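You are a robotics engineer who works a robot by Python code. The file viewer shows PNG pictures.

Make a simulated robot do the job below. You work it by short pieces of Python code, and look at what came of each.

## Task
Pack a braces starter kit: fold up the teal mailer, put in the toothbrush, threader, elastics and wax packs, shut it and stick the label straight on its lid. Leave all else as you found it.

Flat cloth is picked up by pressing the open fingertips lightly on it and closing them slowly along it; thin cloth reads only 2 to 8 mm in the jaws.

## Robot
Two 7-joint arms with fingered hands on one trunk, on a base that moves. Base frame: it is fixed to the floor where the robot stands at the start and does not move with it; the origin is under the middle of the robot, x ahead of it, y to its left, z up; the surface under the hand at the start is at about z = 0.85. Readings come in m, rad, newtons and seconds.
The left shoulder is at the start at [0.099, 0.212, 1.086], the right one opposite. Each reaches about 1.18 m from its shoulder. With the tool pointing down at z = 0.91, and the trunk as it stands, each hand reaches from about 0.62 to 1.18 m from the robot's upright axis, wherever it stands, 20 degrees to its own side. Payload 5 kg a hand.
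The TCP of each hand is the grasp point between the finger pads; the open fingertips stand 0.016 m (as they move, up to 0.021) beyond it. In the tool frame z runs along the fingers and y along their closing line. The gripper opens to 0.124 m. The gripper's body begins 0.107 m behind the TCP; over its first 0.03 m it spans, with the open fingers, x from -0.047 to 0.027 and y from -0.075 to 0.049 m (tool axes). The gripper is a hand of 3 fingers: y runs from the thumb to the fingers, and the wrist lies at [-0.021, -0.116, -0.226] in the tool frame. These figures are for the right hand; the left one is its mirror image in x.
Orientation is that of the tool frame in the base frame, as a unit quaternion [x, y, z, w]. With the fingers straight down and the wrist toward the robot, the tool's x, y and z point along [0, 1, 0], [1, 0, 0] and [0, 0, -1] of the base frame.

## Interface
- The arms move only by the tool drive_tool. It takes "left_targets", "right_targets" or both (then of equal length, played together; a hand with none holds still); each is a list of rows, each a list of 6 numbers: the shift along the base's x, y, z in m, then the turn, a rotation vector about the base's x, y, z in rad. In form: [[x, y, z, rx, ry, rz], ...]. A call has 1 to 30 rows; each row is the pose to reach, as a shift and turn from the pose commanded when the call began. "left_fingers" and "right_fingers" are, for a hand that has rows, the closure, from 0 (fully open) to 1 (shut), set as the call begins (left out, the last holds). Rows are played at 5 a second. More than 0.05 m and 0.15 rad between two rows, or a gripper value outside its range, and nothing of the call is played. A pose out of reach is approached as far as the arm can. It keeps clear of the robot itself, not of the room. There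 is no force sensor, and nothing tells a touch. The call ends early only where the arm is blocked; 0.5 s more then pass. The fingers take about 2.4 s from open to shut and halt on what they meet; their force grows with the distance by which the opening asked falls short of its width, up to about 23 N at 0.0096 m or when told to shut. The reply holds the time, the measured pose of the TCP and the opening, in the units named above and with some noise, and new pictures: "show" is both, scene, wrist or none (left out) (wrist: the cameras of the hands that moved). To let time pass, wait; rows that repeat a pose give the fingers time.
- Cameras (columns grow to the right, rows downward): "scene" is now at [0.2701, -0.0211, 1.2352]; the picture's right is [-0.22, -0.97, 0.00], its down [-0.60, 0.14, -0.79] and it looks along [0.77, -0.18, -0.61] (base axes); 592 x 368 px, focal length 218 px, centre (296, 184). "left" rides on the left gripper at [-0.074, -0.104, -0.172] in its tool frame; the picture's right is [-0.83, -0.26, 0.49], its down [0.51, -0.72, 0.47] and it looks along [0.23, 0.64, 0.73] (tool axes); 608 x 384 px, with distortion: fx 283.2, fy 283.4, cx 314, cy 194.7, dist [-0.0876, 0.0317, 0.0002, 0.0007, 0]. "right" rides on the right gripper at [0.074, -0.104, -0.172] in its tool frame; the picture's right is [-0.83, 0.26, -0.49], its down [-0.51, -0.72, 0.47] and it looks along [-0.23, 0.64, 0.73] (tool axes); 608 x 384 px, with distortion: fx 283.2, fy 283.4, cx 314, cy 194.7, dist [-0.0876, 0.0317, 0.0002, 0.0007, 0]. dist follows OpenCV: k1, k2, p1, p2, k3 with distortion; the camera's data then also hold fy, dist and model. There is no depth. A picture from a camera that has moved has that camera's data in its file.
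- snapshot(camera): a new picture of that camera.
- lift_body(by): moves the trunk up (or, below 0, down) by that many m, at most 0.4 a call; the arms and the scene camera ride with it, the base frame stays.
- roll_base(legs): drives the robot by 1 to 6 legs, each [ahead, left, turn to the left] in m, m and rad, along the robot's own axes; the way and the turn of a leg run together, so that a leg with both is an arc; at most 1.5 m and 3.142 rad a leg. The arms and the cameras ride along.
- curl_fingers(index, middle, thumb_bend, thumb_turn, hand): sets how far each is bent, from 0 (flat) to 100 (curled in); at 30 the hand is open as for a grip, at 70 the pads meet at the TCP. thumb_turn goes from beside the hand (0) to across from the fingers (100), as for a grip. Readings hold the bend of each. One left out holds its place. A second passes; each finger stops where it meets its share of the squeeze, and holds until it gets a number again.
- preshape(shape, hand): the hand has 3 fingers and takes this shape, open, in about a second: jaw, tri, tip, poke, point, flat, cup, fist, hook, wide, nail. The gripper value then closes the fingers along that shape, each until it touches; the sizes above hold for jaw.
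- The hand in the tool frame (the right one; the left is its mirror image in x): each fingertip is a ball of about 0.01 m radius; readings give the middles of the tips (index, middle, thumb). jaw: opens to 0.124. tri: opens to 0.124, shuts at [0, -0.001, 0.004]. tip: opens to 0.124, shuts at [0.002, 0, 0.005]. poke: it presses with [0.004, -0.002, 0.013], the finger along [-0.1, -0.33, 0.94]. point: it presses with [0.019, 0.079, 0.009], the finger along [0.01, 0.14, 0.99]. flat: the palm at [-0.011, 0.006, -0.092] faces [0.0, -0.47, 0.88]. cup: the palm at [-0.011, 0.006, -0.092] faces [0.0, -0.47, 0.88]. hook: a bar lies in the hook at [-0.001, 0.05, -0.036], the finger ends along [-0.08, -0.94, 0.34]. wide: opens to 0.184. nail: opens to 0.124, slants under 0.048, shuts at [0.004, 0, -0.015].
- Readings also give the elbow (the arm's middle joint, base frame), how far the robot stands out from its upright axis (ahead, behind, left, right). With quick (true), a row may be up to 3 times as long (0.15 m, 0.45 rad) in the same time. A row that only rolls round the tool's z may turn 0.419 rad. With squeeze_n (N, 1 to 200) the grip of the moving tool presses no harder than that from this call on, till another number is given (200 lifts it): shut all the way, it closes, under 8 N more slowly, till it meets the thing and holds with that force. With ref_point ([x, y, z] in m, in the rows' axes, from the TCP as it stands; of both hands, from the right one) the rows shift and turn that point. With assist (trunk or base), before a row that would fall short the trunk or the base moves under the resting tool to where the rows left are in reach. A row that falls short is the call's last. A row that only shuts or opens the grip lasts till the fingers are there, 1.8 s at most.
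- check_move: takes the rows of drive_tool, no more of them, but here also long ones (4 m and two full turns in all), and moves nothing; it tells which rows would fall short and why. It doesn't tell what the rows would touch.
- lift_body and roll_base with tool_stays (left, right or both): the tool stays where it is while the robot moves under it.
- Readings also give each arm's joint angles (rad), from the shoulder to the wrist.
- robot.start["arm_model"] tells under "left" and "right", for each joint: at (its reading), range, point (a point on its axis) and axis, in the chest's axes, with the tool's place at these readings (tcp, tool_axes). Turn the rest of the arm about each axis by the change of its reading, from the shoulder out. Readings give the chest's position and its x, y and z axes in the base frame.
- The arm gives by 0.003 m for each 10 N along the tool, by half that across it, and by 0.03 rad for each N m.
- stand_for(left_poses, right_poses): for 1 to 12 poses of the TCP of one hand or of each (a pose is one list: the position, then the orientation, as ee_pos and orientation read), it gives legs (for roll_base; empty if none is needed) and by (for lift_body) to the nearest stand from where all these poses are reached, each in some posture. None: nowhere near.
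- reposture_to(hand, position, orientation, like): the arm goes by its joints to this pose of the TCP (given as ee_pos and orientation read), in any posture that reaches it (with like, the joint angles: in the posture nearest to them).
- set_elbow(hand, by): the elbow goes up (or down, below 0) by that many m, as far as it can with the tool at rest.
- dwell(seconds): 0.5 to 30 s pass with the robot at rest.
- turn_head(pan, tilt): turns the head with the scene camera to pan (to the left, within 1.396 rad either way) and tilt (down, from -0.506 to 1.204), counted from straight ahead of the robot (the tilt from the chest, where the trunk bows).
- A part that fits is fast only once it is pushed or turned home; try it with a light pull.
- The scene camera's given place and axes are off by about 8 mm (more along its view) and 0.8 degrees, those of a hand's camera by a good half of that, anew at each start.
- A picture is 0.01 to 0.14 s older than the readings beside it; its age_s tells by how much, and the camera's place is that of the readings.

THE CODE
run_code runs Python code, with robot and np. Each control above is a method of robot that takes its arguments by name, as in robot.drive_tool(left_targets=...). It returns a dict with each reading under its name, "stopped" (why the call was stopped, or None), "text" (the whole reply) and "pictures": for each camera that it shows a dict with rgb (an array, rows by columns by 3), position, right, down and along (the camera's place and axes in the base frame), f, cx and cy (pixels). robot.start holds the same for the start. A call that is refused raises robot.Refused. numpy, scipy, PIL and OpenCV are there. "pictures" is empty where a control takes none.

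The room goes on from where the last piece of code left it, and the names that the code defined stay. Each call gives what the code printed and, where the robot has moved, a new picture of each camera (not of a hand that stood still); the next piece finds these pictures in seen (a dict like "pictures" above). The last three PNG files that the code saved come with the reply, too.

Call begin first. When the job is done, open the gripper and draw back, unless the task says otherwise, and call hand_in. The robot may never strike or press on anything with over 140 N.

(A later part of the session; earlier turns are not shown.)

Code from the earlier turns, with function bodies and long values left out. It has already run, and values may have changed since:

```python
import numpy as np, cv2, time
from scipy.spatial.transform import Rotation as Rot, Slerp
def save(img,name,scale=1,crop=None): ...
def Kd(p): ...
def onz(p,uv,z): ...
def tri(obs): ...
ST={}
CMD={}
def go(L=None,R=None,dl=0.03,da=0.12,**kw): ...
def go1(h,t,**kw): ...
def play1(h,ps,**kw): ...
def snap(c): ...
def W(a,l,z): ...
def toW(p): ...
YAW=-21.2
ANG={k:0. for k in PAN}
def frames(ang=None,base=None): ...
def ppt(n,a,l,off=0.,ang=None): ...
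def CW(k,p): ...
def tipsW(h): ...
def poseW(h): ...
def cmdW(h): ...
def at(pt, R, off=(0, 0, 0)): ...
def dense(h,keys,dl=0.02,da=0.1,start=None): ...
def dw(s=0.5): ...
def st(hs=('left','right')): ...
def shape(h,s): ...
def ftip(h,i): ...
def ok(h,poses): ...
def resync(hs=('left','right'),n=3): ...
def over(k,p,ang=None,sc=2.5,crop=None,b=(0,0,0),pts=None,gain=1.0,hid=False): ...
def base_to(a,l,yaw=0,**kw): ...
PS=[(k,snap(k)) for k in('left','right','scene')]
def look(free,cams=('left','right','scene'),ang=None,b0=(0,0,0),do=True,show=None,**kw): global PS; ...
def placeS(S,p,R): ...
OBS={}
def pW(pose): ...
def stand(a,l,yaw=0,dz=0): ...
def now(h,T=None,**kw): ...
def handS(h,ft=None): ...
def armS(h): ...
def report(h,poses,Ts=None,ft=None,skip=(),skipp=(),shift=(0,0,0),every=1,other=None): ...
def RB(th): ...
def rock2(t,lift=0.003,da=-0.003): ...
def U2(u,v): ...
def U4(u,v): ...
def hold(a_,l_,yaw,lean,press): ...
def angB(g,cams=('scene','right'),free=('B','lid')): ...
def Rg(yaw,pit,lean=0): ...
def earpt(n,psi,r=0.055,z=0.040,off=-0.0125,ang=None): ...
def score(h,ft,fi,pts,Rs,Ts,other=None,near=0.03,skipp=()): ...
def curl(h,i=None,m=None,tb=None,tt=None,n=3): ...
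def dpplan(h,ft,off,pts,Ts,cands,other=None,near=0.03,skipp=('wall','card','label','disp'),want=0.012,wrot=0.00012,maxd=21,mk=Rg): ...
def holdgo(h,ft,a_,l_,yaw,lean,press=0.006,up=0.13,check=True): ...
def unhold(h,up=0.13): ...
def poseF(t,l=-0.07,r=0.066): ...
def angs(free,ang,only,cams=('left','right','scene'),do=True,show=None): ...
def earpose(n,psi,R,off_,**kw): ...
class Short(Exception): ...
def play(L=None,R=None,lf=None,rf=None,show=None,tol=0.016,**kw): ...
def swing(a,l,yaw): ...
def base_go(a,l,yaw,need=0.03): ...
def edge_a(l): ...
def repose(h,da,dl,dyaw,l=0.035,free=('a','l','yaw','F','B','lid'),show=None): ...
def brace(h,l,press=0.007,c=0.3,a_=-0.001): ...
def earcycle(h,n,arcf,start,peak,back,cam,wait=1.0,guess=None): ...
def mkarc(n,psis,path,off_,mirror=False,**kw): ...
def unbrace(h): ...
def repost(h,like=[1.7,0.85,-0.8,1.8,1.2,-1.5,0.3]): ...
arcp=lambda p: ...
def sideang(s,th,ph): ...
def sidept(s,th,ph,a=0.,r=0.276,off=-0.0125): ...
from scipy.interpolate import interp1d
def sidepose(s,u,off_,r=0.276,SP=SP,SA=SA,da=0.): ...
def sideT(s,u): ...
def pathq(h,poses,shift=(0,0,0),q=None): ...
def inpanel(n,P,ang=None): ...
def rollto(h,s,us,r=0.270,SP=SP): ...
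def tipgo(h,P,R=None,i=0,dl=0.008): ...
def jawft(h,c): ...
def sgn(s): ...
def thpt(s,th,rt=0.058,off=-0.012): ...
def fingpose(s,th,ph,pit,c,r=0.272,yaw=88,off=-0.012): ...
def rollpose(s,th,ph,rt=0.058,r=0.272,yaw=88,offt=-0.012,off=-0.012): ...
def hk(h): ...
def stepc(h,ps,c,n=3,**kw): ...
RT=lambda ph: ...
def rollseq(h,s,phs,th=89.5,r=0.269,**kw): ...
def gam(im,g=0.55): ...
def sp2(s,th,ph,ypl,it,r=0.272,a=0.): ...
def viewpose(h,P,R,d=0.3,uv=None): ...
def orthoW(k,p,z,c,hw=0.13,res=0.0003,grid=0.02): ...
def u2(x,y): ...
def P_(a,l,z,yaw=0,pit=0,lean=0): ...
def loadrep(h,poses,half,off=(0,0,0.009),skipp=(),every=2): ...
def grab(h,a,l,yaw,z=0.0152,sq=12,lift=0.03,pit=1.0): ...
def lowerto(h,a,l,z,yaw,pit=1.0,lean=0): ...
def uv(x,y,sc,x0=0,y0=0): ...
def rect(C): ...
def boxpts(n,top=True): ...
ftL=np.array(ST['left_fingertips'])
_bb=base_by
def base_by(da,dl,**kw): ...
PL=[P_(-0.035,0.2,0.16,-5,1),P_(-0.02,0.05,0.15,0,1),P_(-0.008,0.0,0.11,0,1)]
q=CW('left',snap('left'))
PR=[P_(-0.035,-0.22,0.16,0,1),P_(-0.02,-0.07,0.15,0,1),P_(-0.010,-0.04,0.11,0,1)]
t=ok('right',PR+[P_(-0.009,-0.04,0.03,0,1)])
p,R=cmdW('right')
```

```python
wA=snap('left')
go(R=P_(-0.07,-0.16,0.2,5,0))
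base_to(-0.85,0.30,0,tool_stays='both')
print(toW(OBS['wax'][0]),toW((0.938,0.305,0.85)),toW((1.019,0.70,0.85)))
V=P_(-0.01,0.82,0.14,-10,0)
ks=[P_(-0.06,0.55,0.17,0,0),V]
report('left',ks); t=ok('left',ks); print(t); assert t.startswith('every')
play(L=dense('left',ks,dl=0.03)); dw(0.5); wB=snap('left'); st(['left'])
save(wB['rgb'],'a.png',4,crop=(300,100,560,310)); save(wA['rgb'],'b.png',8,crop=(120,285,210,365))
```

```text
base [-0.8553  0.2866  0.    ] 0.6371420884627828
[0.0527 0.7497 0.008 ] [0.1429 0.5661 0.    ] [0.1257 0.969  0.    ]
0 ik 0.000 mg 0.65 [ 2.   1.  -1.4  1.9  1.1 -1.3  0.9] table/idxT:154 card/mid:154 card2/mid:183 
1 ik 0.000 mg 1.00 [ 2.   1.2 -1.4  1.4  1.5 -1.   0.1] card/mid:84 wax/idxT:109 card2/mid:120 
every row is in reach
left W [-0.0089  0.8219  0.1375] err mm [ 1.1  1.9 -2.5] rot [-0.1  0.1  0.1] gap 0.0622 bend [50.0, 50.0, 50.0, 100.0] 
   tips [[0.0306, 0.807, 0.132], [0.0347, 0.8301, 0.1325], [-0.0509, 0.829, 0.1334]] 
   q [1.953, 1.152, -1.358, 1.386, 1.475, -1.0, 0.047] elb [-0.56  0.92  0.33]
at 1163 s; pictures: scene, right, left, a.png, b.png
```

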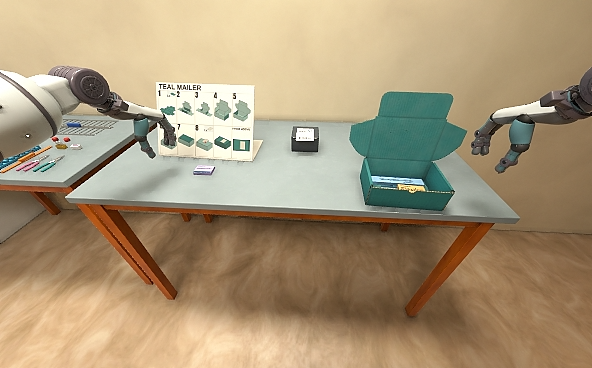

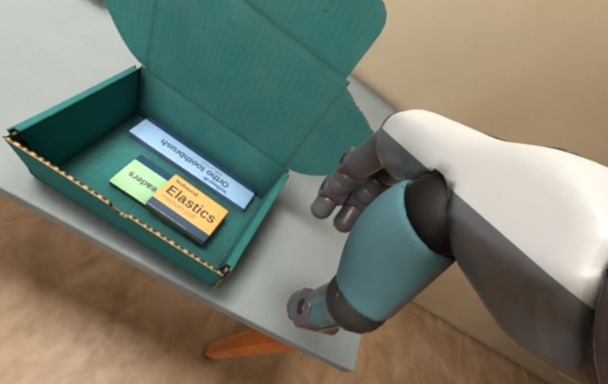

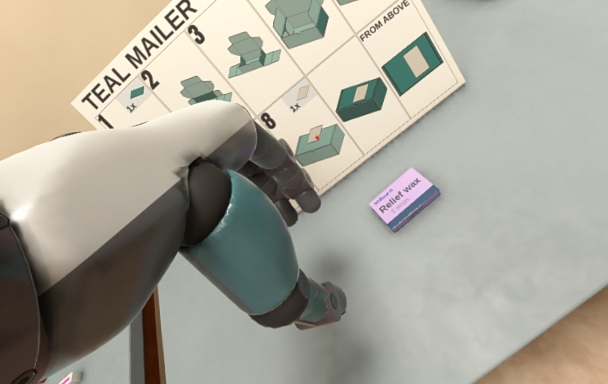

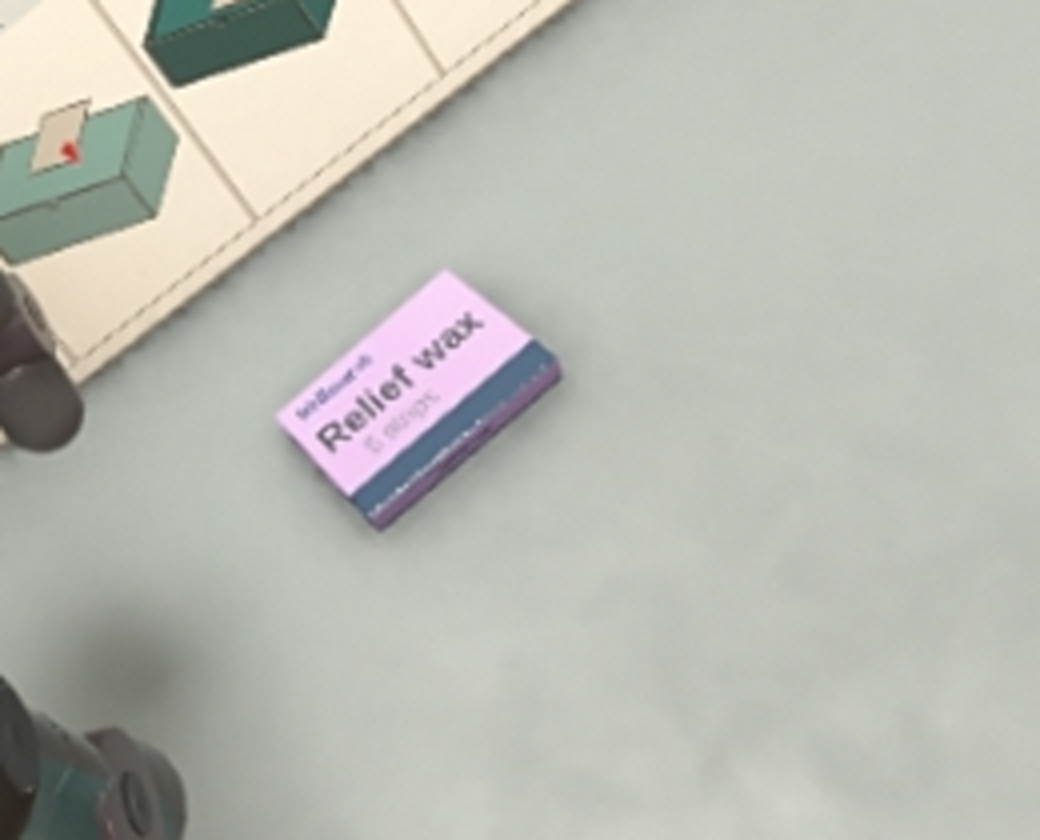

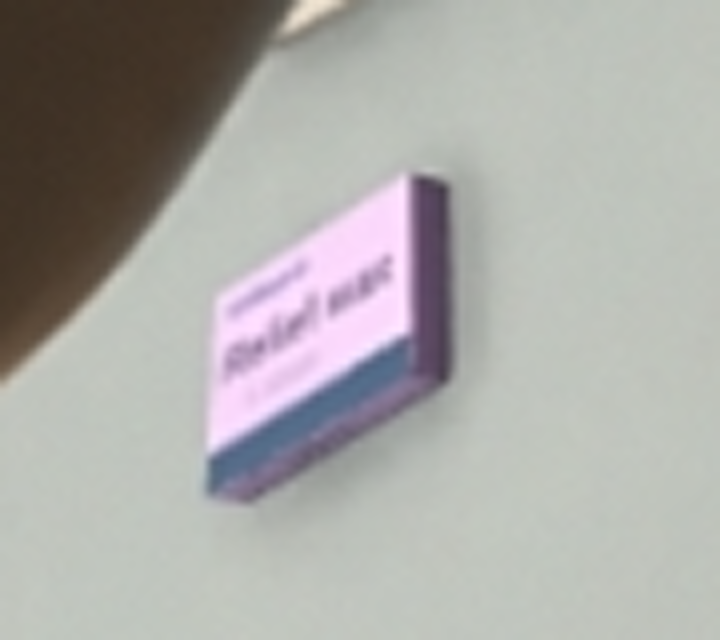

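```python
qa,qb=CW('left',wA),CW('left',wB)
A=[uv(*u,8,120,285) for u in((218,290),(410,174),(411,374),(208,492))]; B=[uv(*u,4,300,100) for u in((274,413),(444,268),(555,360),(369,515))]
for a_,b_ in zip(A,B): print(tri([(qa,a_),(qb,b_)]))
rect([onz(qb,u,0.014) for u in B])
print('card foot',[onz(qb,uv(*u,4,300,100),0).round(3) for u in((80,385),(575,0))],onz(qb,(465,84),0).round(3))
print('bottom',onz(qb,uv(381,531,4,300,100),0),onz(qb,uv(563,378,4,300,100),0))
```

```text
(array([0.0729, 0.7652, 0.0144]), [0.0012, 0.0012])
(array([0.076 , 0.6967, 0.0137]), [0.0005, 0.0005])
(array([0.029 , 0.6943, 0.013 ]), [0.0008, 0.0008])
(array([0.0255, 0.7622, 0.0143]), [0.0009, 0.0009])
centre [0.0498 0.7297 0.014 ] e1 0.0680 @-87.3 e2 0.0474 @-176.9
card foot [array([0.143, 0.814, 0.   ]), array([0.139, 0.594, 0.   ])] [0.136 0.558 0.   ]
bottom [0.0253 0.7623 0.    ] [0.0288 0.6936 0.    ]
at 1163 s; pictures: none, as the robot has not moved
```

```python
OBS['wax']=(W(0.050,0.730,0.007),YAW+3,np.array([0.0237,0.034,0.007]))
ks=[P_(0.03,0.75,0.09,3),P_(0.049,0.729,0.045,3)]
report('left',ks+[P_(0.049,0.729,0.016,3)],ft=jawft('left',0.44))
go(L=ks[0],lf=0.44,dl=0.02); go(L=ks[1],dl=0.012); dw(0.5); st(['left'])
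save(over('left',snap('left'),sc=3,crop=(200,100,560,384),pts=boxpts('wax')+list(tipsW('left'))),'a.png')
```

```text
0 ik 0.000 mg 1.02 [ 1.9  1.  -1.4  1.4  1.2 -1.   0.5] card/mid:31 wax/midT:60 table/midT:74 
1 ik 0.000 mg 1.07 [ 1.9  1.  -1.5  1.4  1.1 -0.9  0.6] card/mid:11 wax/midT:22 table/midT:29 
2 ik 0.000 mg 1.10 [ 1.9  1.  -1.5  1.4  1.1 -0.9  0.6] table/midT:0 wax/idxT:9 card/mid:11 
left W [0.0502 0.7271 0.0441] err mm [ 1.2 -1.9 -0.9] rot [-0.1 -0.1 -0.3] gap 0.0684 bend [48.0, 48.0, 48.0, 100.0] 
   tips [[0.0952, 0.7204, 0.0389], [0.0939, 0.7453, 0.0389], [0.0048, 0.7244, 0.04]] 
   q [1.881, 0.976, -1.431, 1.375, 1.147, -0.937, 0.545] elb [-0.49  0.88  0.3 ]
at 1167 s; pictures: scene, left, a.png
```

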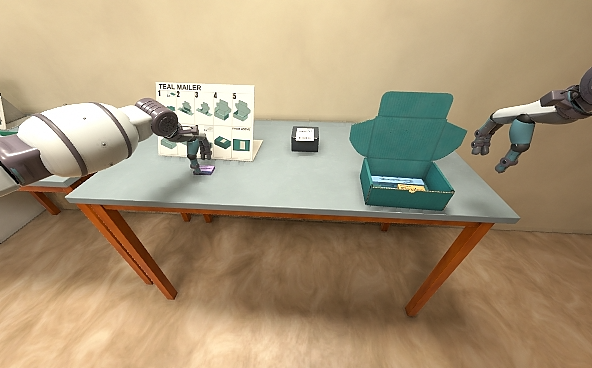

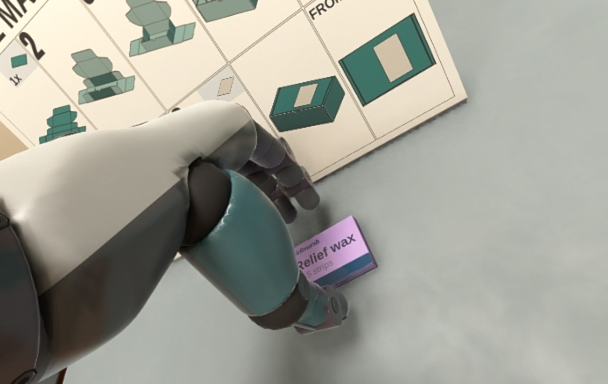

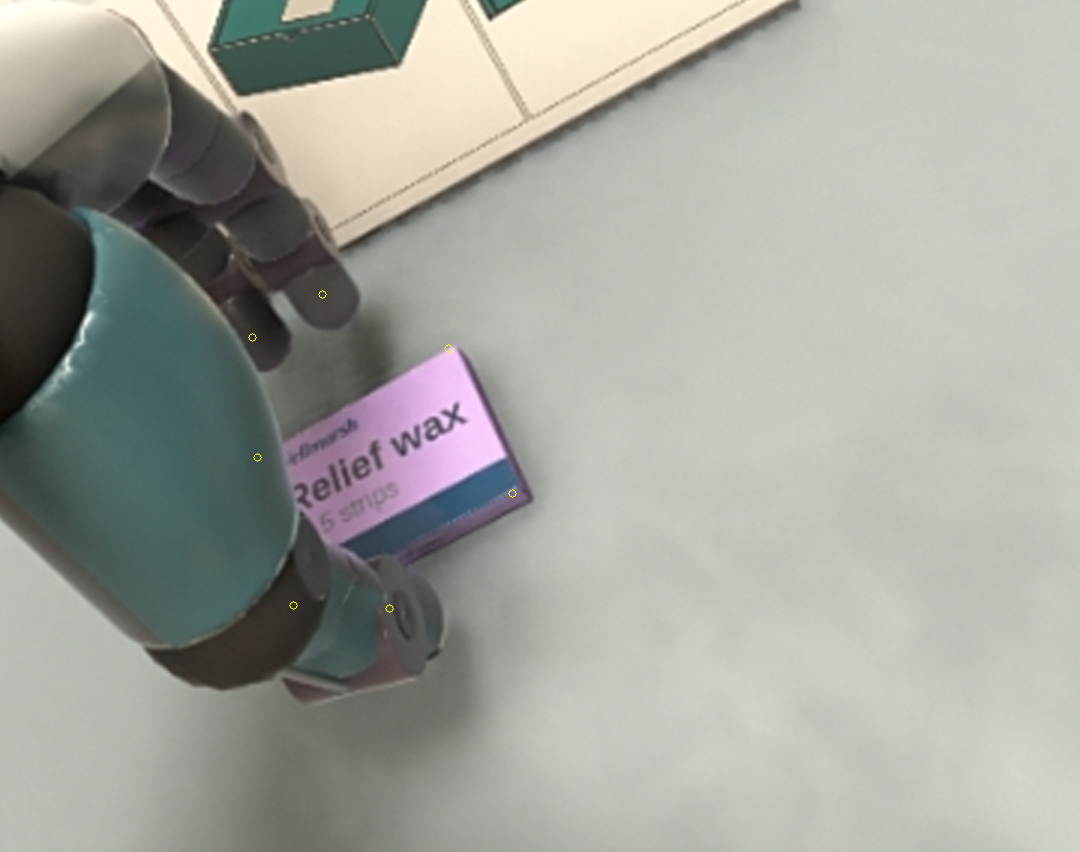

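```python
pc=snap('left'); save(pc['rgb'],'b.png',5,crop=(240,0,470,180))
grab('left',0.049,0.727,3,z=0.0152,sq=10,lift=0.025)
go(L=P_(0.0,0.70,0.12,2,1),dl=0.015); del OBS['wax']
pc=snap('left'); save(pc['rgb'],'c.png',5,crop=(200,0,430,180)); print(ST['left_finger_gap'])
```

```text
down [[0.0936, 0.7204, 0.0122], [0.0923, 0.7453, 0.0124], [0.0032, 0.7242, 0.012]]
shut 0.0414 [[0.0765, 0.7201, 0.0132], [0.0754, 0.7443, 0.0128], [0.0138, 0.725, 0.013]]
up 0.0413 [[0.0785, 0.7203, 0.0355], [0.0774, 0.7445, 0.0351], [0.0158, 0.7252, 0.0353]]
0.0413
at 1175 s; pictures: scene, left, b.png, c.png
```

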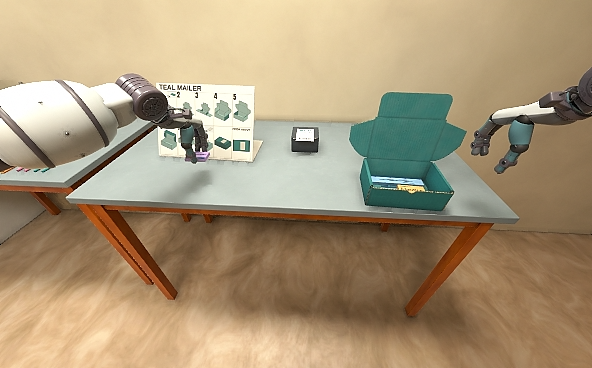

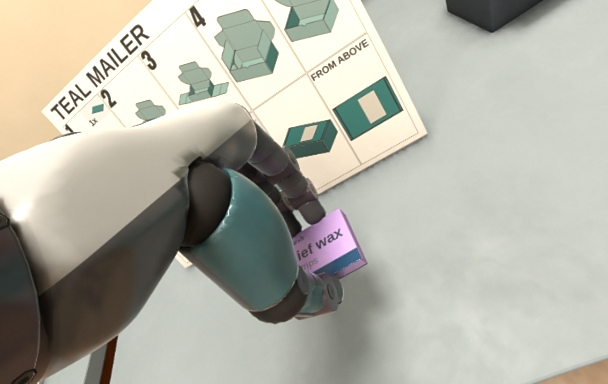

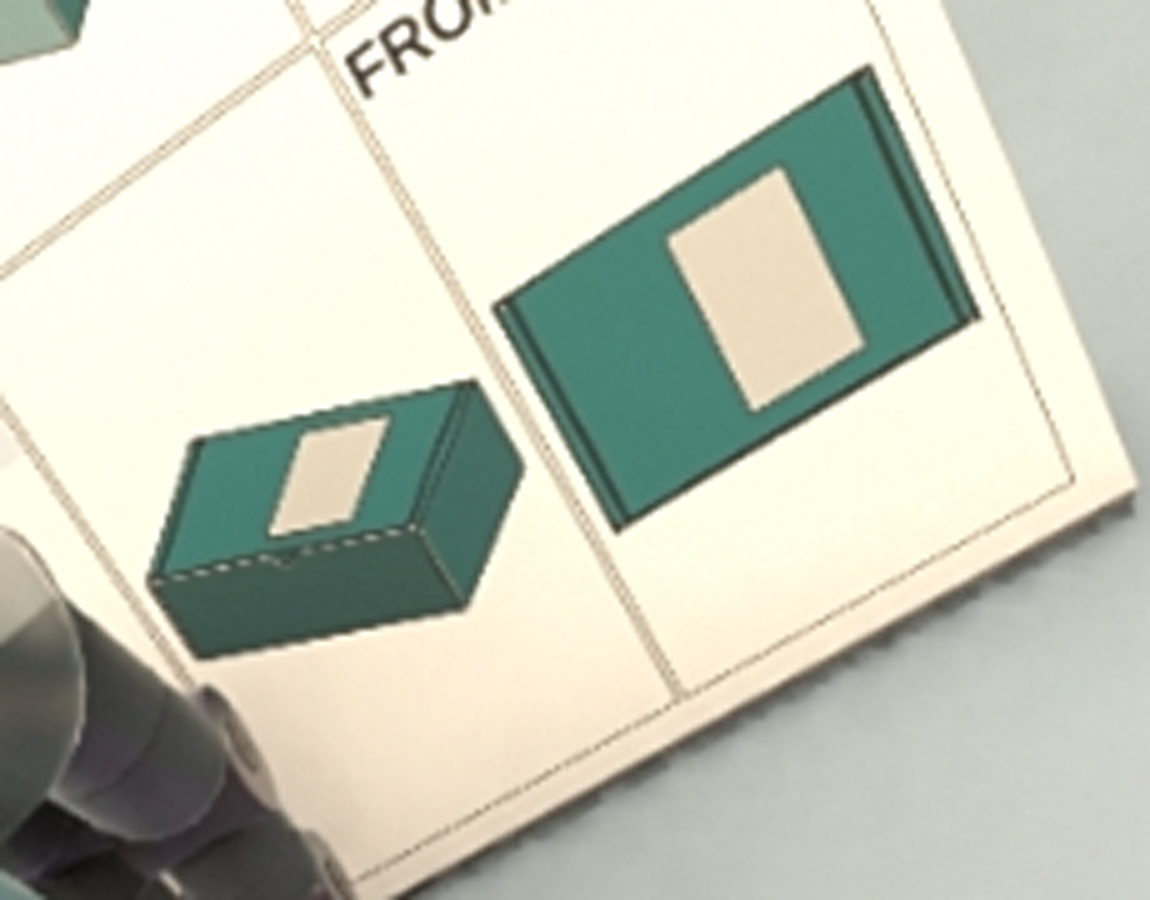

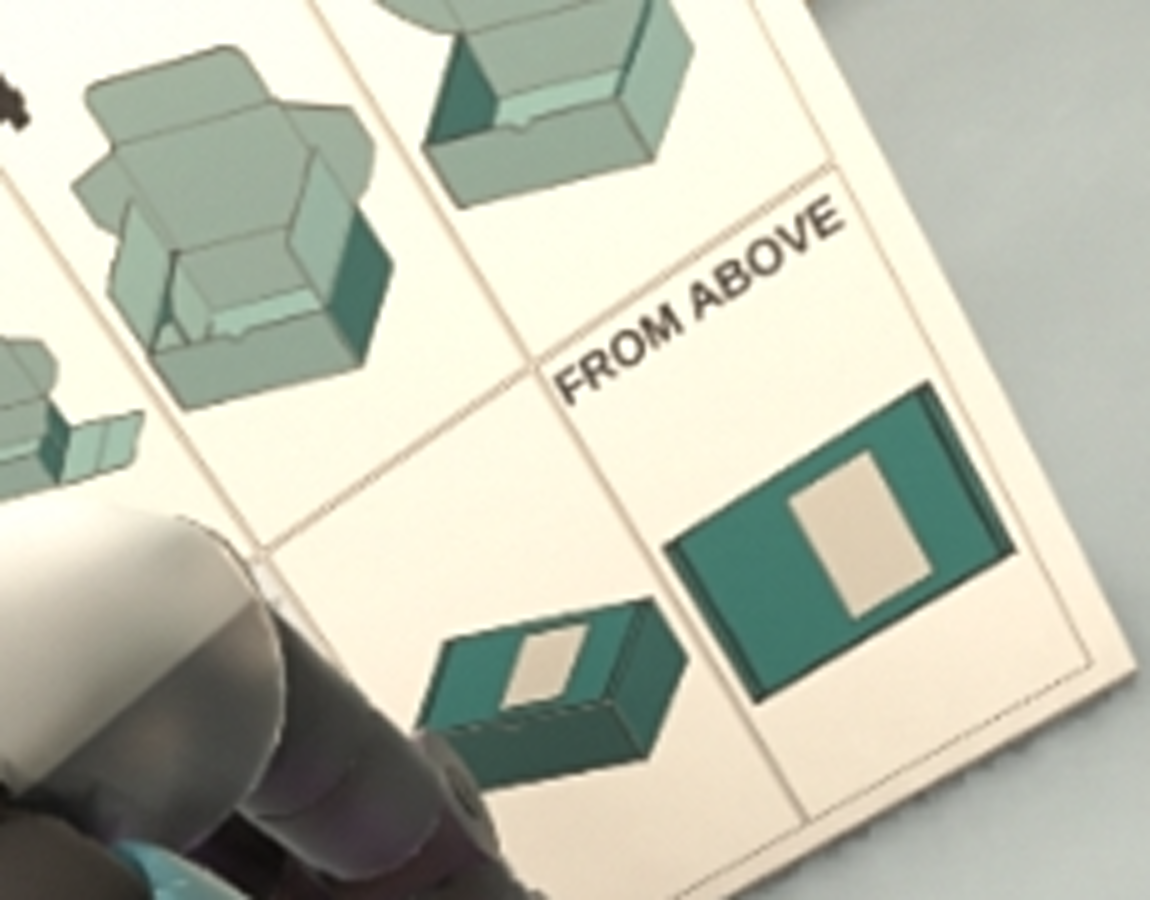

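```python
Kc,dc=Kd(pc)
def und(us): return cv2.undistortPoints(np.array([us],float),Kc,dc)[0]
for out,lab,x0 in((((493,306),(870,64),(980,318),(619,532)),((667,238),(781,167),(865,345),(754,413)),240),(((663,548),(930,381),(1016,551),(756,705)),((788,497),(868,449),(933,573),(855,620)),200)):
    o=und([uv(*u,5,x0,0) for u in out]); l_=und([uv(*u,5,x0,0) for u in lab])
    Hm=cv2.getPerspectiveTransform(o.astype(np.float32),np.array([(0.078,0.1225),(0.078,-0.1225),(-0.078,-0.1225),(-0.078,0.1225)],np.float32))
    L_=cv2.perspectiveTransform(l_[None].astype(np.float32),Hm)[0]; print(L_.round(4).tolist(),L_.mean(0))
```

```text
Traceback (most recent call last):
  File "code175", line 5, in <module>
    Hm=cv2.getPerspectiveTransform(o.astype(np.float32),np.array([(0.078,0.1225),(0.078,-0.1225),(-0.078,-0.1225),(-0.078,0.1225)],np.float32))
cv2.error: OpenCV(4.12.0) /io/opencv/modules/imgproc/src/imgwarp.cpp:3565: error: (-215:Assertion failed) src.checkVector(2, CV_32F) == 4 && dst.checkVector(2, CV_32F) == 4 in function 'getPerspectiveTransform'
at 1175 s; pictures: none, as the robot has not moved
```

```python
def und(us): return cv2.undistortPoints(np.array(us,float).reshape(-1,1,2),Kc,dc).reshape(-1,2)
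for out,lab,x0 in((((493,306),(870,64),(980,318),(619,532)),((667,238),(781,167),(865,345),(754,413)),240),(((663,548),(930,381),(1016,551),(756,705)),((788,497),(868,449),(933,573),(855,620)),200)):
    o=und([uv(*u,5,x0,0) for u in out]); l_=und([uv(*u,5,x0,0) for u in lab])
    Hm=cv2.getPerspectiveTransform(o.astype(np.float32),np.array([(0.078,0.1225),(0.078,-0.1225),(-0.078,-0.1225),(-0.078,0.1225)],np.float32))
    L_=cv2.perspectiveTransform(l_[None].astype(np.float32),Hm)[0]; print(L_.round(4).tolist(),L_.mean(0))
```

```text
[[0.057100001722574234, 0.017100000753998756], [0.05649999901652336, -0.05649999901652336], [-0.05660000070929527, -0.05689999833703041], [-0.057500001043081284, 0.017899999395012856]] [-0.0001 -0.0196]
[[0.05900000035762787, 0.01590000092983246], [0.05790000036358833, -0.05660000070929527], [-0.057999998331069946, -0.05620000138878822], [-0.058400001376867294, 0.01679999940097332]] [ 0.0001 -0.02  ]
at 1175 s; pictures: none, as the robot has not moved
```

```python
go(L=P_(-0.05,0.50,0.16,0,1),R=P_(-0.05,-0.30,0.2,10,0),dl=0.022)
base_to(-0.85,0.0,0,tool_stays='both'); resync()
go(L=P_(-0.05,0.22,0.16,0,1),dl=0.022); dw(0.5)
look(['a','l','yaw','F','B','lid'])
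p=snap('left'); q=CW('left',p); save(p['rgb'],'a.png',3,crop=(300,40,608,330)); print(np.array(ST['left_fingertips']))
```

```text
base [-0.8488 -0.0076  0.    ] 0.5225505294366197
edgefit {'a': 2.2, 'l': -0.0, 'yaw': -0.5, 'F': 82.1, 'B': 86.0, 'lid': -1.2} n 945 med 0.43
O [ 0.6641 -0.2101  0.85  ] YAW -14.58 {'F': 82.1, 'B': 86.0, 'lid': -1.2, 'eFL': 90.0, 'eBL': 90.0, 'SL': 90.0, 'spL': 90.0, 'IL': 90.0, 'eFR': 90.0, 'eBR': 90.0, 'SR': 90.0, 'spR': 90.0, 'IR': 90.0, 'dR': 1.0}
[[-0.008   0.0274  0.0048]
 [ 0.016   0.0276  0.0048]
 [-0.0004 -0.0348  0.0034]]
at 1191 s; pictures: scene, right, left, a.png
```

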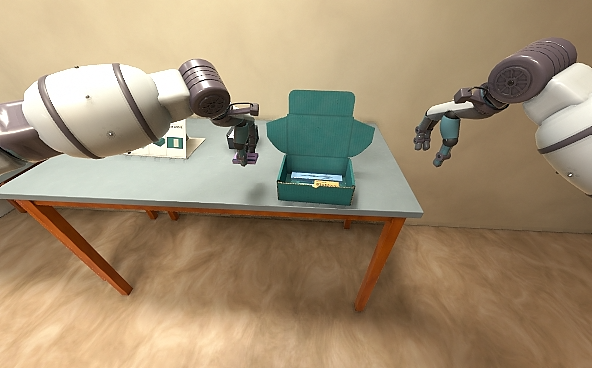

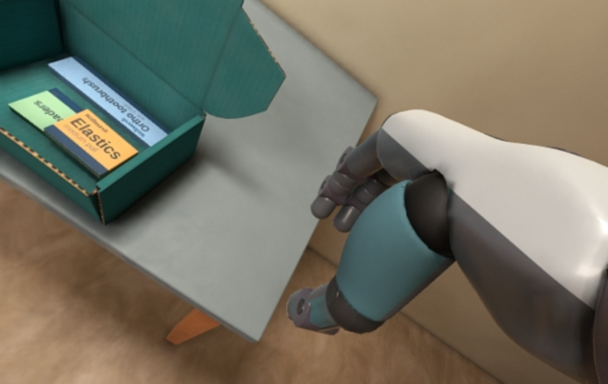

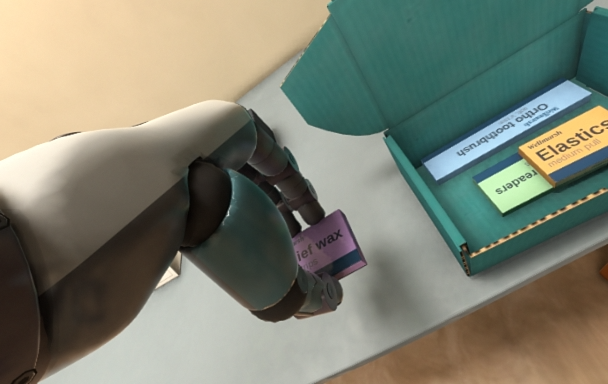

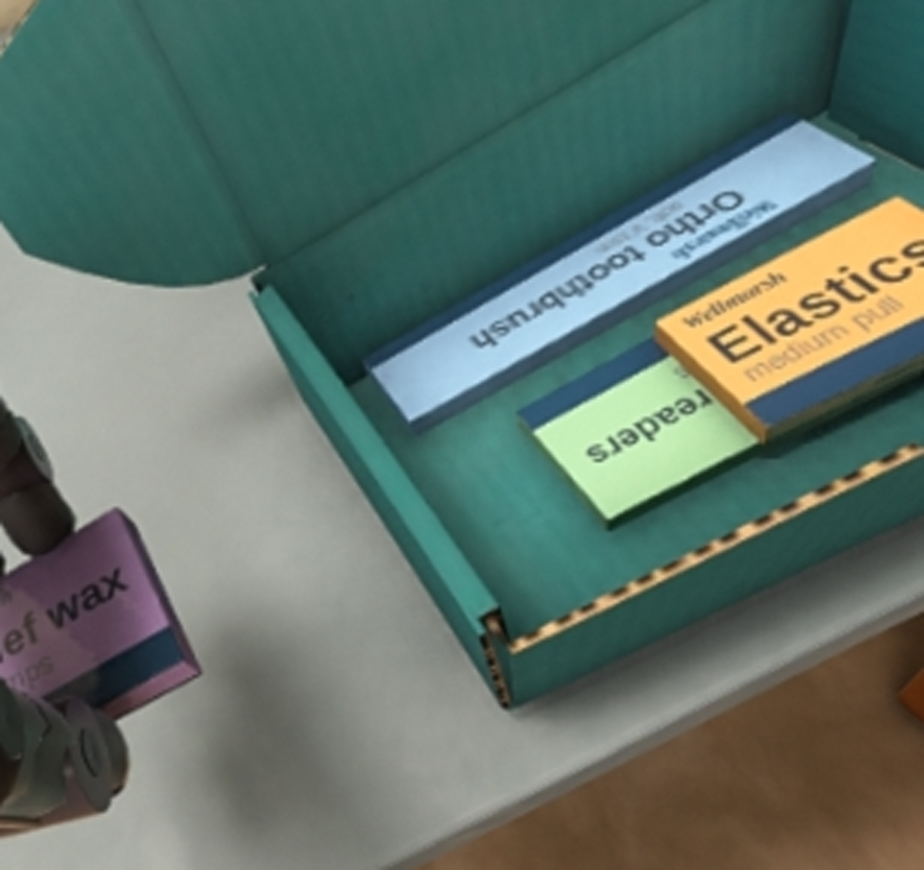

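```python
U3=lambda x,y: uv(x,y,3,300,40)
print('thr',[onz(q,U3(*u),0.012).round(4) for u in((519,411),(607,519))],'el',[onz(q,U3(*u),0.023).round(4) for u in((656,323),(764,428),(893,197))])
print('wax end',[ (pW((q['position'],Rot.identity()))[0]*0+ poseW('left')[1].inv().apply(onz(q,U3(*u),poseW('left')[0][2]-0.002)-poseW('left')[0])).round(4) for u in((118,508),(185,655))])
```

```text
thr [array([0.0162, 0.0564, 0.012 ]), array([-0.0382,  0.0575,  0.012 ])] el [array([0.0145, 0.0018, 0.023 ]), array([-0.0395,  0.0038,  0.023 ]), array([ 0.0131, -0.0827,  0.023 ])]
wax end [array([-0.0318,  0.0178,  0.0024]), array([-0.0333, -0.0265,  0.0015])]
at 1191 s; pictures: none, as the robot has not moved
```

```python
PL=[P_(-0.025,0.08,0.15,0,1),P_(-0.008,0.041,0.11,0,1)]
play(L=dense('left',PL,dl=0.02,da=0.08))
lowerto('left',-0.006,0.041,0.030,0); now('left')
play(L=[CMD['left']]*4,lf=0.55); dw(0.5); print(ST['left_finger_gap'],tipsW('left').round(4).tolist())
p,R=cmdW('left'); go(L=(W(p[0]+0.001,p[1],0.06),None),dl=0.008); go(L=P_(-0.01,0.05,0.13,0,3)); go(L=P_(-0.05,0.14,0.16,0,3)); dw(0.5)
look(['a','l','yaw','F','B','lid'],show=('left',))
```

```text
err [ 0.4 -2.9 -0.7]
[-0.0059  0.0428  0.0314] [[0.0215, 0.0346, 0.0272], [0.0218, 0.0586, 0.0271], [-0.0406, 0.0425, 0.0273]]
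left tb/midT:9 base/midT:14 F/thb:15 table/midT:17
0.055 [[0.0311, 0.0335, 0.0256], [0.0297, 0.0574, 0.0264], [-0.0464, 0.0426, 0.0266]]
edgefit {'a': -0.7, 'l': 0.4, 'yaw': 0.0, 'F': 83.2, 'B': 85.0, 'lid': -0.2} n 942 med 0.43
O [ 0.6635 -0.2095  0.85  ] YAW -14.54 {'F': 83.2, 'B': 85.0, 'lid': -0.2, 'eFL': 90.0, 'eBL': 90.0, 'SL': 90.0, 'spL': 90.0, 'IL': 90.0, 'eFR': 90.0, 'eBR': 90.0, 'SR': 90.0, 'spR': 90.0, 'IR': 90.0, 'dR': 1.0}
at 1204 s; pictures: scene, left, a.png
```

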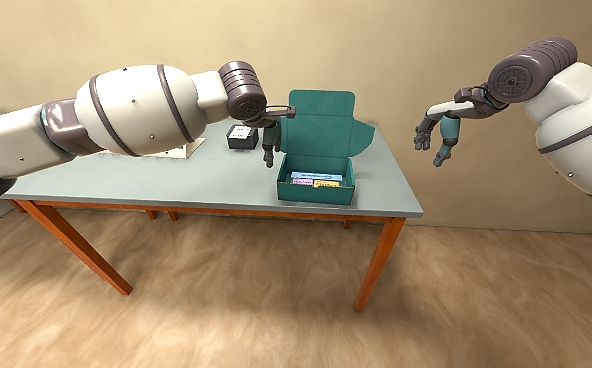

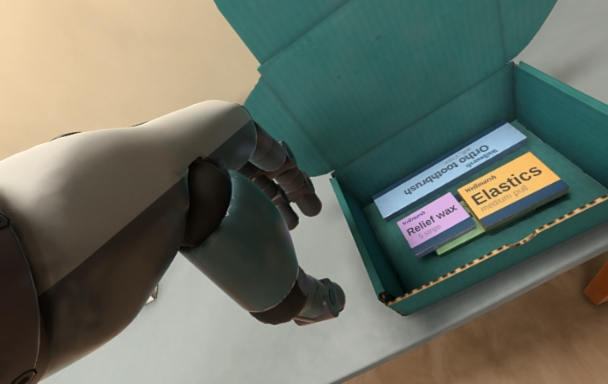

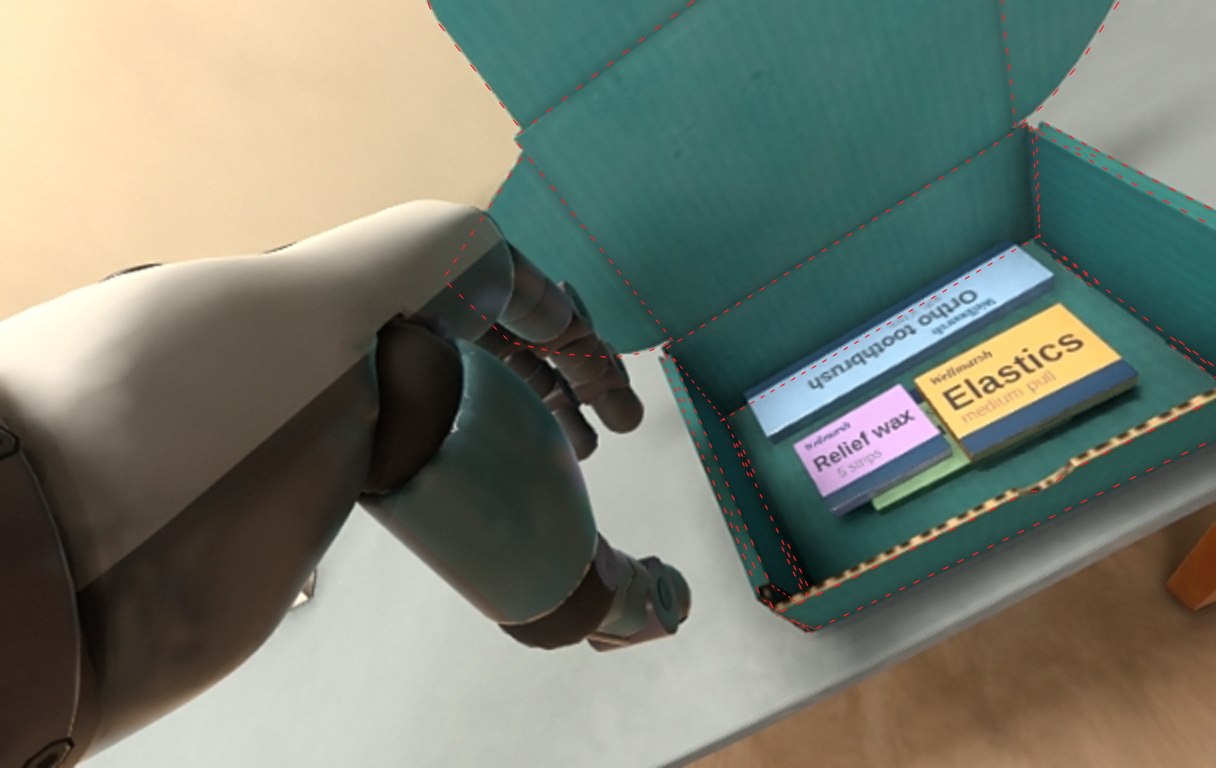

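```python
OBS['tb']=(W(0.054,-0.003,0.0095),YAW+90,np.array([0.094,0.019,0.0065]))
OBS['packs']=(W(-0.012,-0.003,0.0145),YAW,np.array([0.027,0.081,0.0115]))
ANG.update(F=85,B=84.5,lid=0.3)
go(L=P_(-0.04,0.30,0.18,-40,0)); shape('left','flat'); curl('left',i=12,m=100); curl('left',m=99,n=1)
itL=ftip('left',0); print(ST['left_bend'],itL)
def dlid(psi): return float(np.interp(psi,[-10,0,15,55,95,135],[0,0,8,9,0,-10]))
def flapang(s,psi,lid0,dl=None): return {'d'+s:psi,'lid':lid0+(dlid(psi) if dl is None else dl)}
def flappt(s,psi,lid0,r=0.052,ss=0.064,dl=None): return ppt('d'+s,0.159+ss,sgn(s)*(0.110+r),-0.0125,flapang(s,psi,lid0,dl))
FP=interp1d([-15,0,45,90,140],[(-100,18,-20),(-100,18,-20),(-95,18,-15),(-85,18,-5),(-70,18,0)],axis=0)
def flappose(s,psi,it,lid0,**kw):
    y,p,l=FP(psi)
    if s=='R': y,l=-y,-l
    return at(flappt(s,psi,lid0,**kw),Rg(y,p,l),it)
lid0=ANG['lid']; pss=[-12,0,20,45,70,90,110,135]
BR=P_(-0.013,-0.022,0.038,0,0)
othR=placeS(handS('right',jawft('right',0.88))[0],*pW(BR))
PP=[flappose('L',p,itL,lid0) for p in pss]
for sd in[(-0.85,0,0),(-0.8,0.1,-10),(-0.8,0.2,-18),(-0.75,0.2,-18),(-0.75,0.3,-25)]:
    sh=stand(*sd); o=pathq('left',PP,sh); r=pathq('right',[BR],sh)[0]
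    print(sd,'L e %.3f mg %.2f'%(max(x[1] for x in o),min(x[2] for x in o)),o[0][0].round(1),o[-1][0].round(1),'R %.3f %.2f'%(r[1],r[2]),r[0].round(1))
report('left',PP,Ts=[frames(flapang('L',max(p,0),lid0)) for p in pss],skip=('idxT',),other=othR,shift=stand(-0.78,0.2,-18))
```

```text
[11.0, 57.0, 32.0, 13.0] [-0.013   0.1038 -0.0146]
(-0.85, 0, 0) L e 0.807 mg 0.02 [ 2.   0.2 -0.8  0.1  1.7 -2.  -1.6] [ 2.3 -0.4 -1.4  0.1  1.9 -2.  -3. ] R 0.000 0.51 [ 1.6  0.5 -1.1  1.7  0.6 -1.5  1. ]
(-0.8, 0.1, -10) L e 0.034 mg 0.05 [ 1.9  0.4 -0.8  0.3  1.8 -2.  -1.5] [ 2.   1.  -1.5  1.6  2.1 -0.7 -0.8] R 0.000 0.54 [ 1.6  0.5 -1.1  1.8  0.6 -1.5  0.9]
(-0.8, 0.2, -18) L e 0.005 mg 0.15 [ 1.9  0.5 -1.1  0.3  2.1 -1.9 -1.4] [ 2.1  1.1 -1.7  1.7  2.1 -0.6 -0.6] R 0.000 0.63 [ 1.6  0.4 -1.1  1.7  0.7 -1.4  0.7]
(-0.75, 0.2, -18) L e 0.000 mg 0.31 [ 1.8  0.7 -1.2  0.8  2.3 -1.7 -1.2] [ 1.8  1.1 -1.3  1.8  1.8 -0.7 -0.4] R 0.000 0.58 [ 1.5  0.5 -1.1  1.8  0.7 -1.4  0.8]
(-0.75, 0.3, -25) L e 0.000 mg 0.34 [ 1.7  0.7 -0.8  0.9  2.1 -1.7 -1.1] [ 1.4  1.  -0.9  1.9  1.5 -0.8 -0.2] R 0.000 0.68 [ 1.6  0.5 -1.   1.7  0.8 -1.3  0.6]
0 ik 0.000 mg 0.27 [ 2.   0.6 -1.5  0.5  2.5 -1.7 -1.4] dL/thbT:15 lid/idx:51 card2/arm:76 hh 171
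1 ik 0.000 mg 0.31 [ 2.   0.6 -1.5  0.6  2.5 -1.7 -1.4] dL/idx:5 lid/idx:51 card2/arm:71 hh 169
2 ik 0.000 mg 0.35 [ 1.9  0.8 -1.5  0.9  2.5 -1.5 -1.3] dL/idx:8 lid/idx:50 SL/idx:73 hh 160
3 ik 0.000 mg 0.37 [ 1.9  0.9 -1.5  1.2  2.5 -1.3 -1.2] dL/idx:10 lid/idx:48 SL/idx:68 hh 147
4 ik 0.000 mg 0.43 [ 1.9  1.  -1.5  1.4  2.4 -1.1 -1.1] dL/idx:10 lid/idx:46 SL/idx:62 hh 129
5 ik 0.000 mg 0.52 [ 1.9  1.1 -1.5  1.5  2.3 -0.9 -1. ] dL/idx:10 lid/idx:45 SL/midT:60 hh 112
6 ik 0.000 mg 0.63 [ 2.   1.1 -1.6  1.6  2.2 -0.7 -0.9] dL/idx:10 lid/idx:43 SL/midT:46 hh 95
7 ik 0.000 mg 0.77 [ 2.1  1.1 -1.7  1.7  2.  -0.6 -0.6] dL/idx:10 SL/midT:30 spL/midT:30 hh 79
at 1212 s; pictures: scene, left
```

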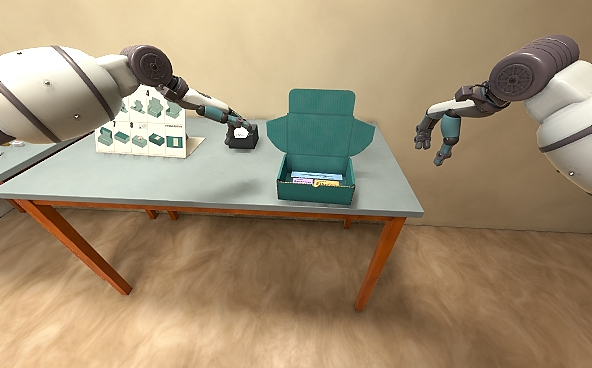

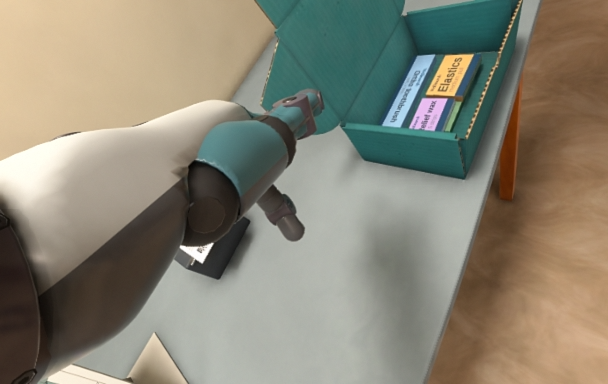

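```python
curl('left',m=100,n=1); curl('left',m=98,n=1); curl('left',m=100,n=1); itL=ftip('left',0); print(ST['left_bend'],itL)
go(L=P_(0.04,0.38,0.19,-60,5),R=P_(-0.04,-0.10,0.19,0,0),rf=0.88,squeeze_n=200)
base_to(-0.76,0.28,-24,tool_stays='both'); resync(); st()
look(['a','l','yaw','F','B','lid'])
def pressdown(h,a,l,z0,press,yaw=0,pit=0):
    go1(h,P_(a,l,0.12,yaw,pit)); go1(h,P_(a,l,z0+0.012,yaw,pit),dl=0.015); e=poseW(h)[0]-cmdW(h)[0]
    go1(h,P_(a-e[0],l-e[1],z0-press-e[2],yaw,pit),dl=0.003); dw(0.5); print('e0',(e*1000).round(1)); st([h])
pressdown('right',-0.013,-0.022,0.0385,0.006,pit=1)
```

```text
[12.0, 87.0, 33.0, 13.0] [-0.0122  0.1022 -0.0123]
base [-0.765   0.2856  0.    ] -23.618688337375588
left W [0.0411 0.3825 0.1904] err mm [0. 0. 0.] rot [-0. -0.  0.] gap 0.0521 bend [12.0, 100.0, 33.0, 14.0] 
   tips [[0.0809, 0.2891, 0.2115], [0.0465, 0.4022, 0.2584], [0.0292, 0.302, 0.2535]] 
   q [1.92, 1.391, -1.278, 1.864, 1.719, -0.981, -0.202] elb [-0.31  0.83  0.35]
right W [-0.0374 -0.096   0.1869] err mm [ 0. -0.  0.] rot [-0.  0.  0.] gap 0.0157 bend [66.0, 65.0, 65.0, 100.0] 
   tips [[-0.021, -0.0862, 0.182], [-0.0201, -0.1114, 0.1817], [-0.0557, -0.0961, 0.1836]] 
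   q [1.691, 0.552, -0.895, 1.738, 0.937, -1.499, 0.51] elb [-0.51 -0.31  0.22]
edgefit {'a': -0.3, 'l': 2.0, 'yaw': -0.1, 'F': 84.7, 'B': 84.0, 'lid': 2.4} n 1201 med 0.43
O [ 0.6637 -0.2075  0.85  ] YAW -14.59 {'F': 84.7, 'B': 84.0, 'lid': 2.4, 'eFL': 90.0, 'eBL': 90.0, 'SL': 90.0, 'spL': 90.0, 'IL': 90.0, 'eFR': 90.0, 'eBR': 90.0, 'SR': 90.0, 'spR': 90.0, 'IR': 90.0, 'dR': 1.0}
e0 [-1.  -2.2  1. ]
right W [-0.0142 -0.0205  0.0425] err mm [-2.2 -0.7 11. ] rot [0.1 0.4 0.4] gap 0.0153 bend [66.0, 65.0, 65.0, 100.0] 
   tips [[0.0022, -0.0107, 0.0378], [0.0031, -0.0359, 0.0374], [-0.0327, -0.0215, 0.0392]] 
   q [1.539, 0.456, -1.018, 1.705, 0.731, -1.347, 0.604] elb [-0.5  -0.27  0.14]
at 1238 s; pictures: scene, right, left
```

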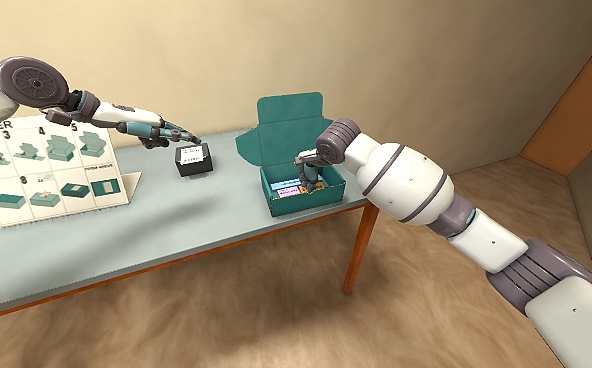

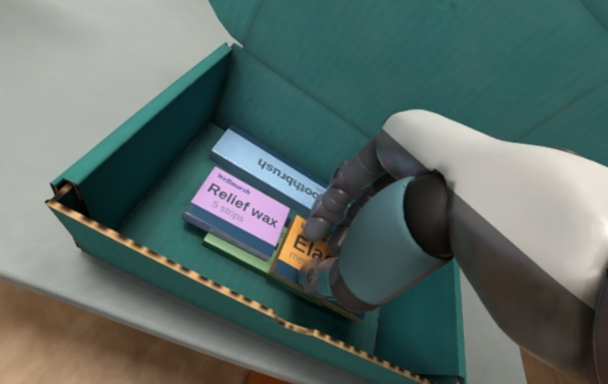

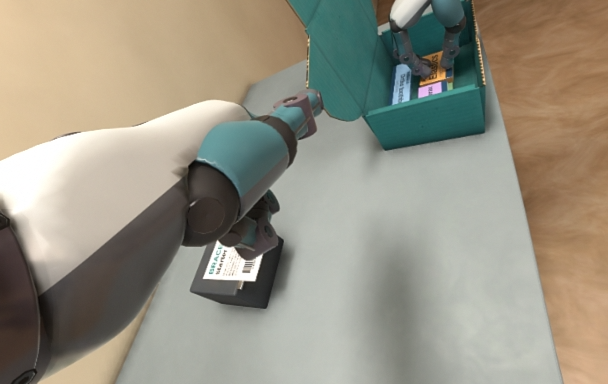

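```python
p,R=cmdW('right'); go(R=(W(p[0],p[1],p[2]+0.003),None)); st(['right'])
OBS['packs']=(W(-0.012,-0.003,0.016),YAW,np.array([0.027,0.081,0.013]))
lid0=ANG['lid']; itL=ftip('left',0)
oth=np.vstack([placeS(handS('right')[0],*poseW('right')),armS('right')])
s0=flappose('L',-14,itL,lid0); Rs=pW(s0)[1]; P0=flappt('L',-14,lid0); print(P0)
keys=[at((0.105,0.27,0.17),Rg(-85,12,-12),itL),at(P0+[0.008,0.06,0.0],Rs,itL),s0]
report('left',dense('left',keys,dl=0.03),other=oth,every=2)
t=ok('left',keys+[flappose('L',p,itL,lid0) for p in(20,60,100,135)]); print(t); assert t.startswith('every')
play(L=dense('left',keys,dl=0.02,da=0.08))
def flapto(h,s,pss,lid0,**kw):
    for ps_ in pss:
        play1(h,dense(h,[flappose(s,ps_,ftip(h,0),lid0,**kw)],dl=0.006,da=0.05)); print(ps_,ftip(h,0),tipsW(h)[0],ST[h+'_bend'][0])
flapto('left','L',[0,15,30,45,60],lid0)
ANG.update(dL=55,lid=lid0+8)
look(['lid','dL'],show=('left','right','scene'),rngs=(14,8,5,3,2))
print(inpanel('dL',tipsW('left')[0]))
```

```text
right W [-0.0147 -0.0199  0.0425] err mm [-2.7 -0.1  8. ] rot [0.2 0.3 0.4] gap 0.0149 bend [66.0, 65.0, 66.0, 100.0] 
   tips [[0.0017, -0.0101, 0.0378], [0.0027, -0.0353, 0.0374], [-0.032, -0.0197, 0.0381]] 
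   q [1.539, 0.456, -1.018, 1.709, 0.731, -1.347, 0.604] elb [-0.5  -0.27  0.15]
[0.1134 0.1574 0.1464]
0 ik 0.000 mg 0.73 [ 1.9  1.4 -1.3  1.8  1.8 -1.  -0.4] dL/idxT:87 card2/wrist:147 lid/idxT:161 hh 263
2 ik 0.000 mg 0.82 [ 1.9  1.3 -1.3  1.6  2.  -1.1 -0.6] dL/idxT:80 card2/wrist:85 lid/idxT:154 hh 273
4 ik 0.000 mg 0.66 [ 1.8  1.2 -1.2  1.4  2.2 -1.2 -0.9] card2/wrist:27 dL/idxT:76 label/mid:131 hh 272
6 ik 0.000 mg 0.57 [ 1.8  1.  -1.2  1.2  2.3 -1.4 -1.1] card2/wrist:3 dL/idxT:63 label/mid:105 hh 259
8 ik 0.000 mg 0.44 [ 1.8  0.9 -1.2  0.9  2.3 -1.6 -1.2] card2/arm:5 dL/idxT:42 label/mid:82 hh 236
10 ik 0.000 mg 0.37 [ 1.9  0.8 -1.3  0.7  2.4 -1.6 -1.3] card2/arm:19 dL/idxT:21 label/mid:75 hh 208
12 ik 0.000 mg 0.41 [ 1.9  0.7 -1.3  0.8  2.4 -1.6 -1.2] dL/idxT:13 lid/idxT:41 card2/arm:46 hh 170
every row is in reach
0 [-0.0122  0.1022 -0.0123] [0.1002 0.1623 0.1475] 11.0
15 [-0.0135  0.1082 -0.0177] [0.079  0.1607 0.1553] 7.0
30 [-0.0129  0.1087 -0.0192] [0.0651 0.161  0.1499] 6.0
45 [-0.0121  0.1096 -0.019 ] [0.0525 0.1547 0.1473] 6.0
60 [-0.0123  0.1085 -0.0179] [0.0411 0.1497 0.146 ] 7.0
edgefit {'lid': 21.8, 'dL': 56.7} n 667 med 0.45
O [ 0.6637 -0.2075  0.85  ] YAW -14.59 {'F': 84.7, 'B': 84.0, 'lid': 21.8, 'eFL': 90.0, 'eBL': 90.0, 'SL': 90.0, 'spL': 90.0, 'IL': 90.0, 'dL': 56.7, 'eFR': 90.0, 'eBR': 90.0, 'SR': 90.0, 'spR': 90.0, 'IR': 90.0, 'dR': 1.0}
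[ 0.2305  0.1527 -0.0193]
at 1249 s; pictures: scene, left, a.png, b.png, c.png
```

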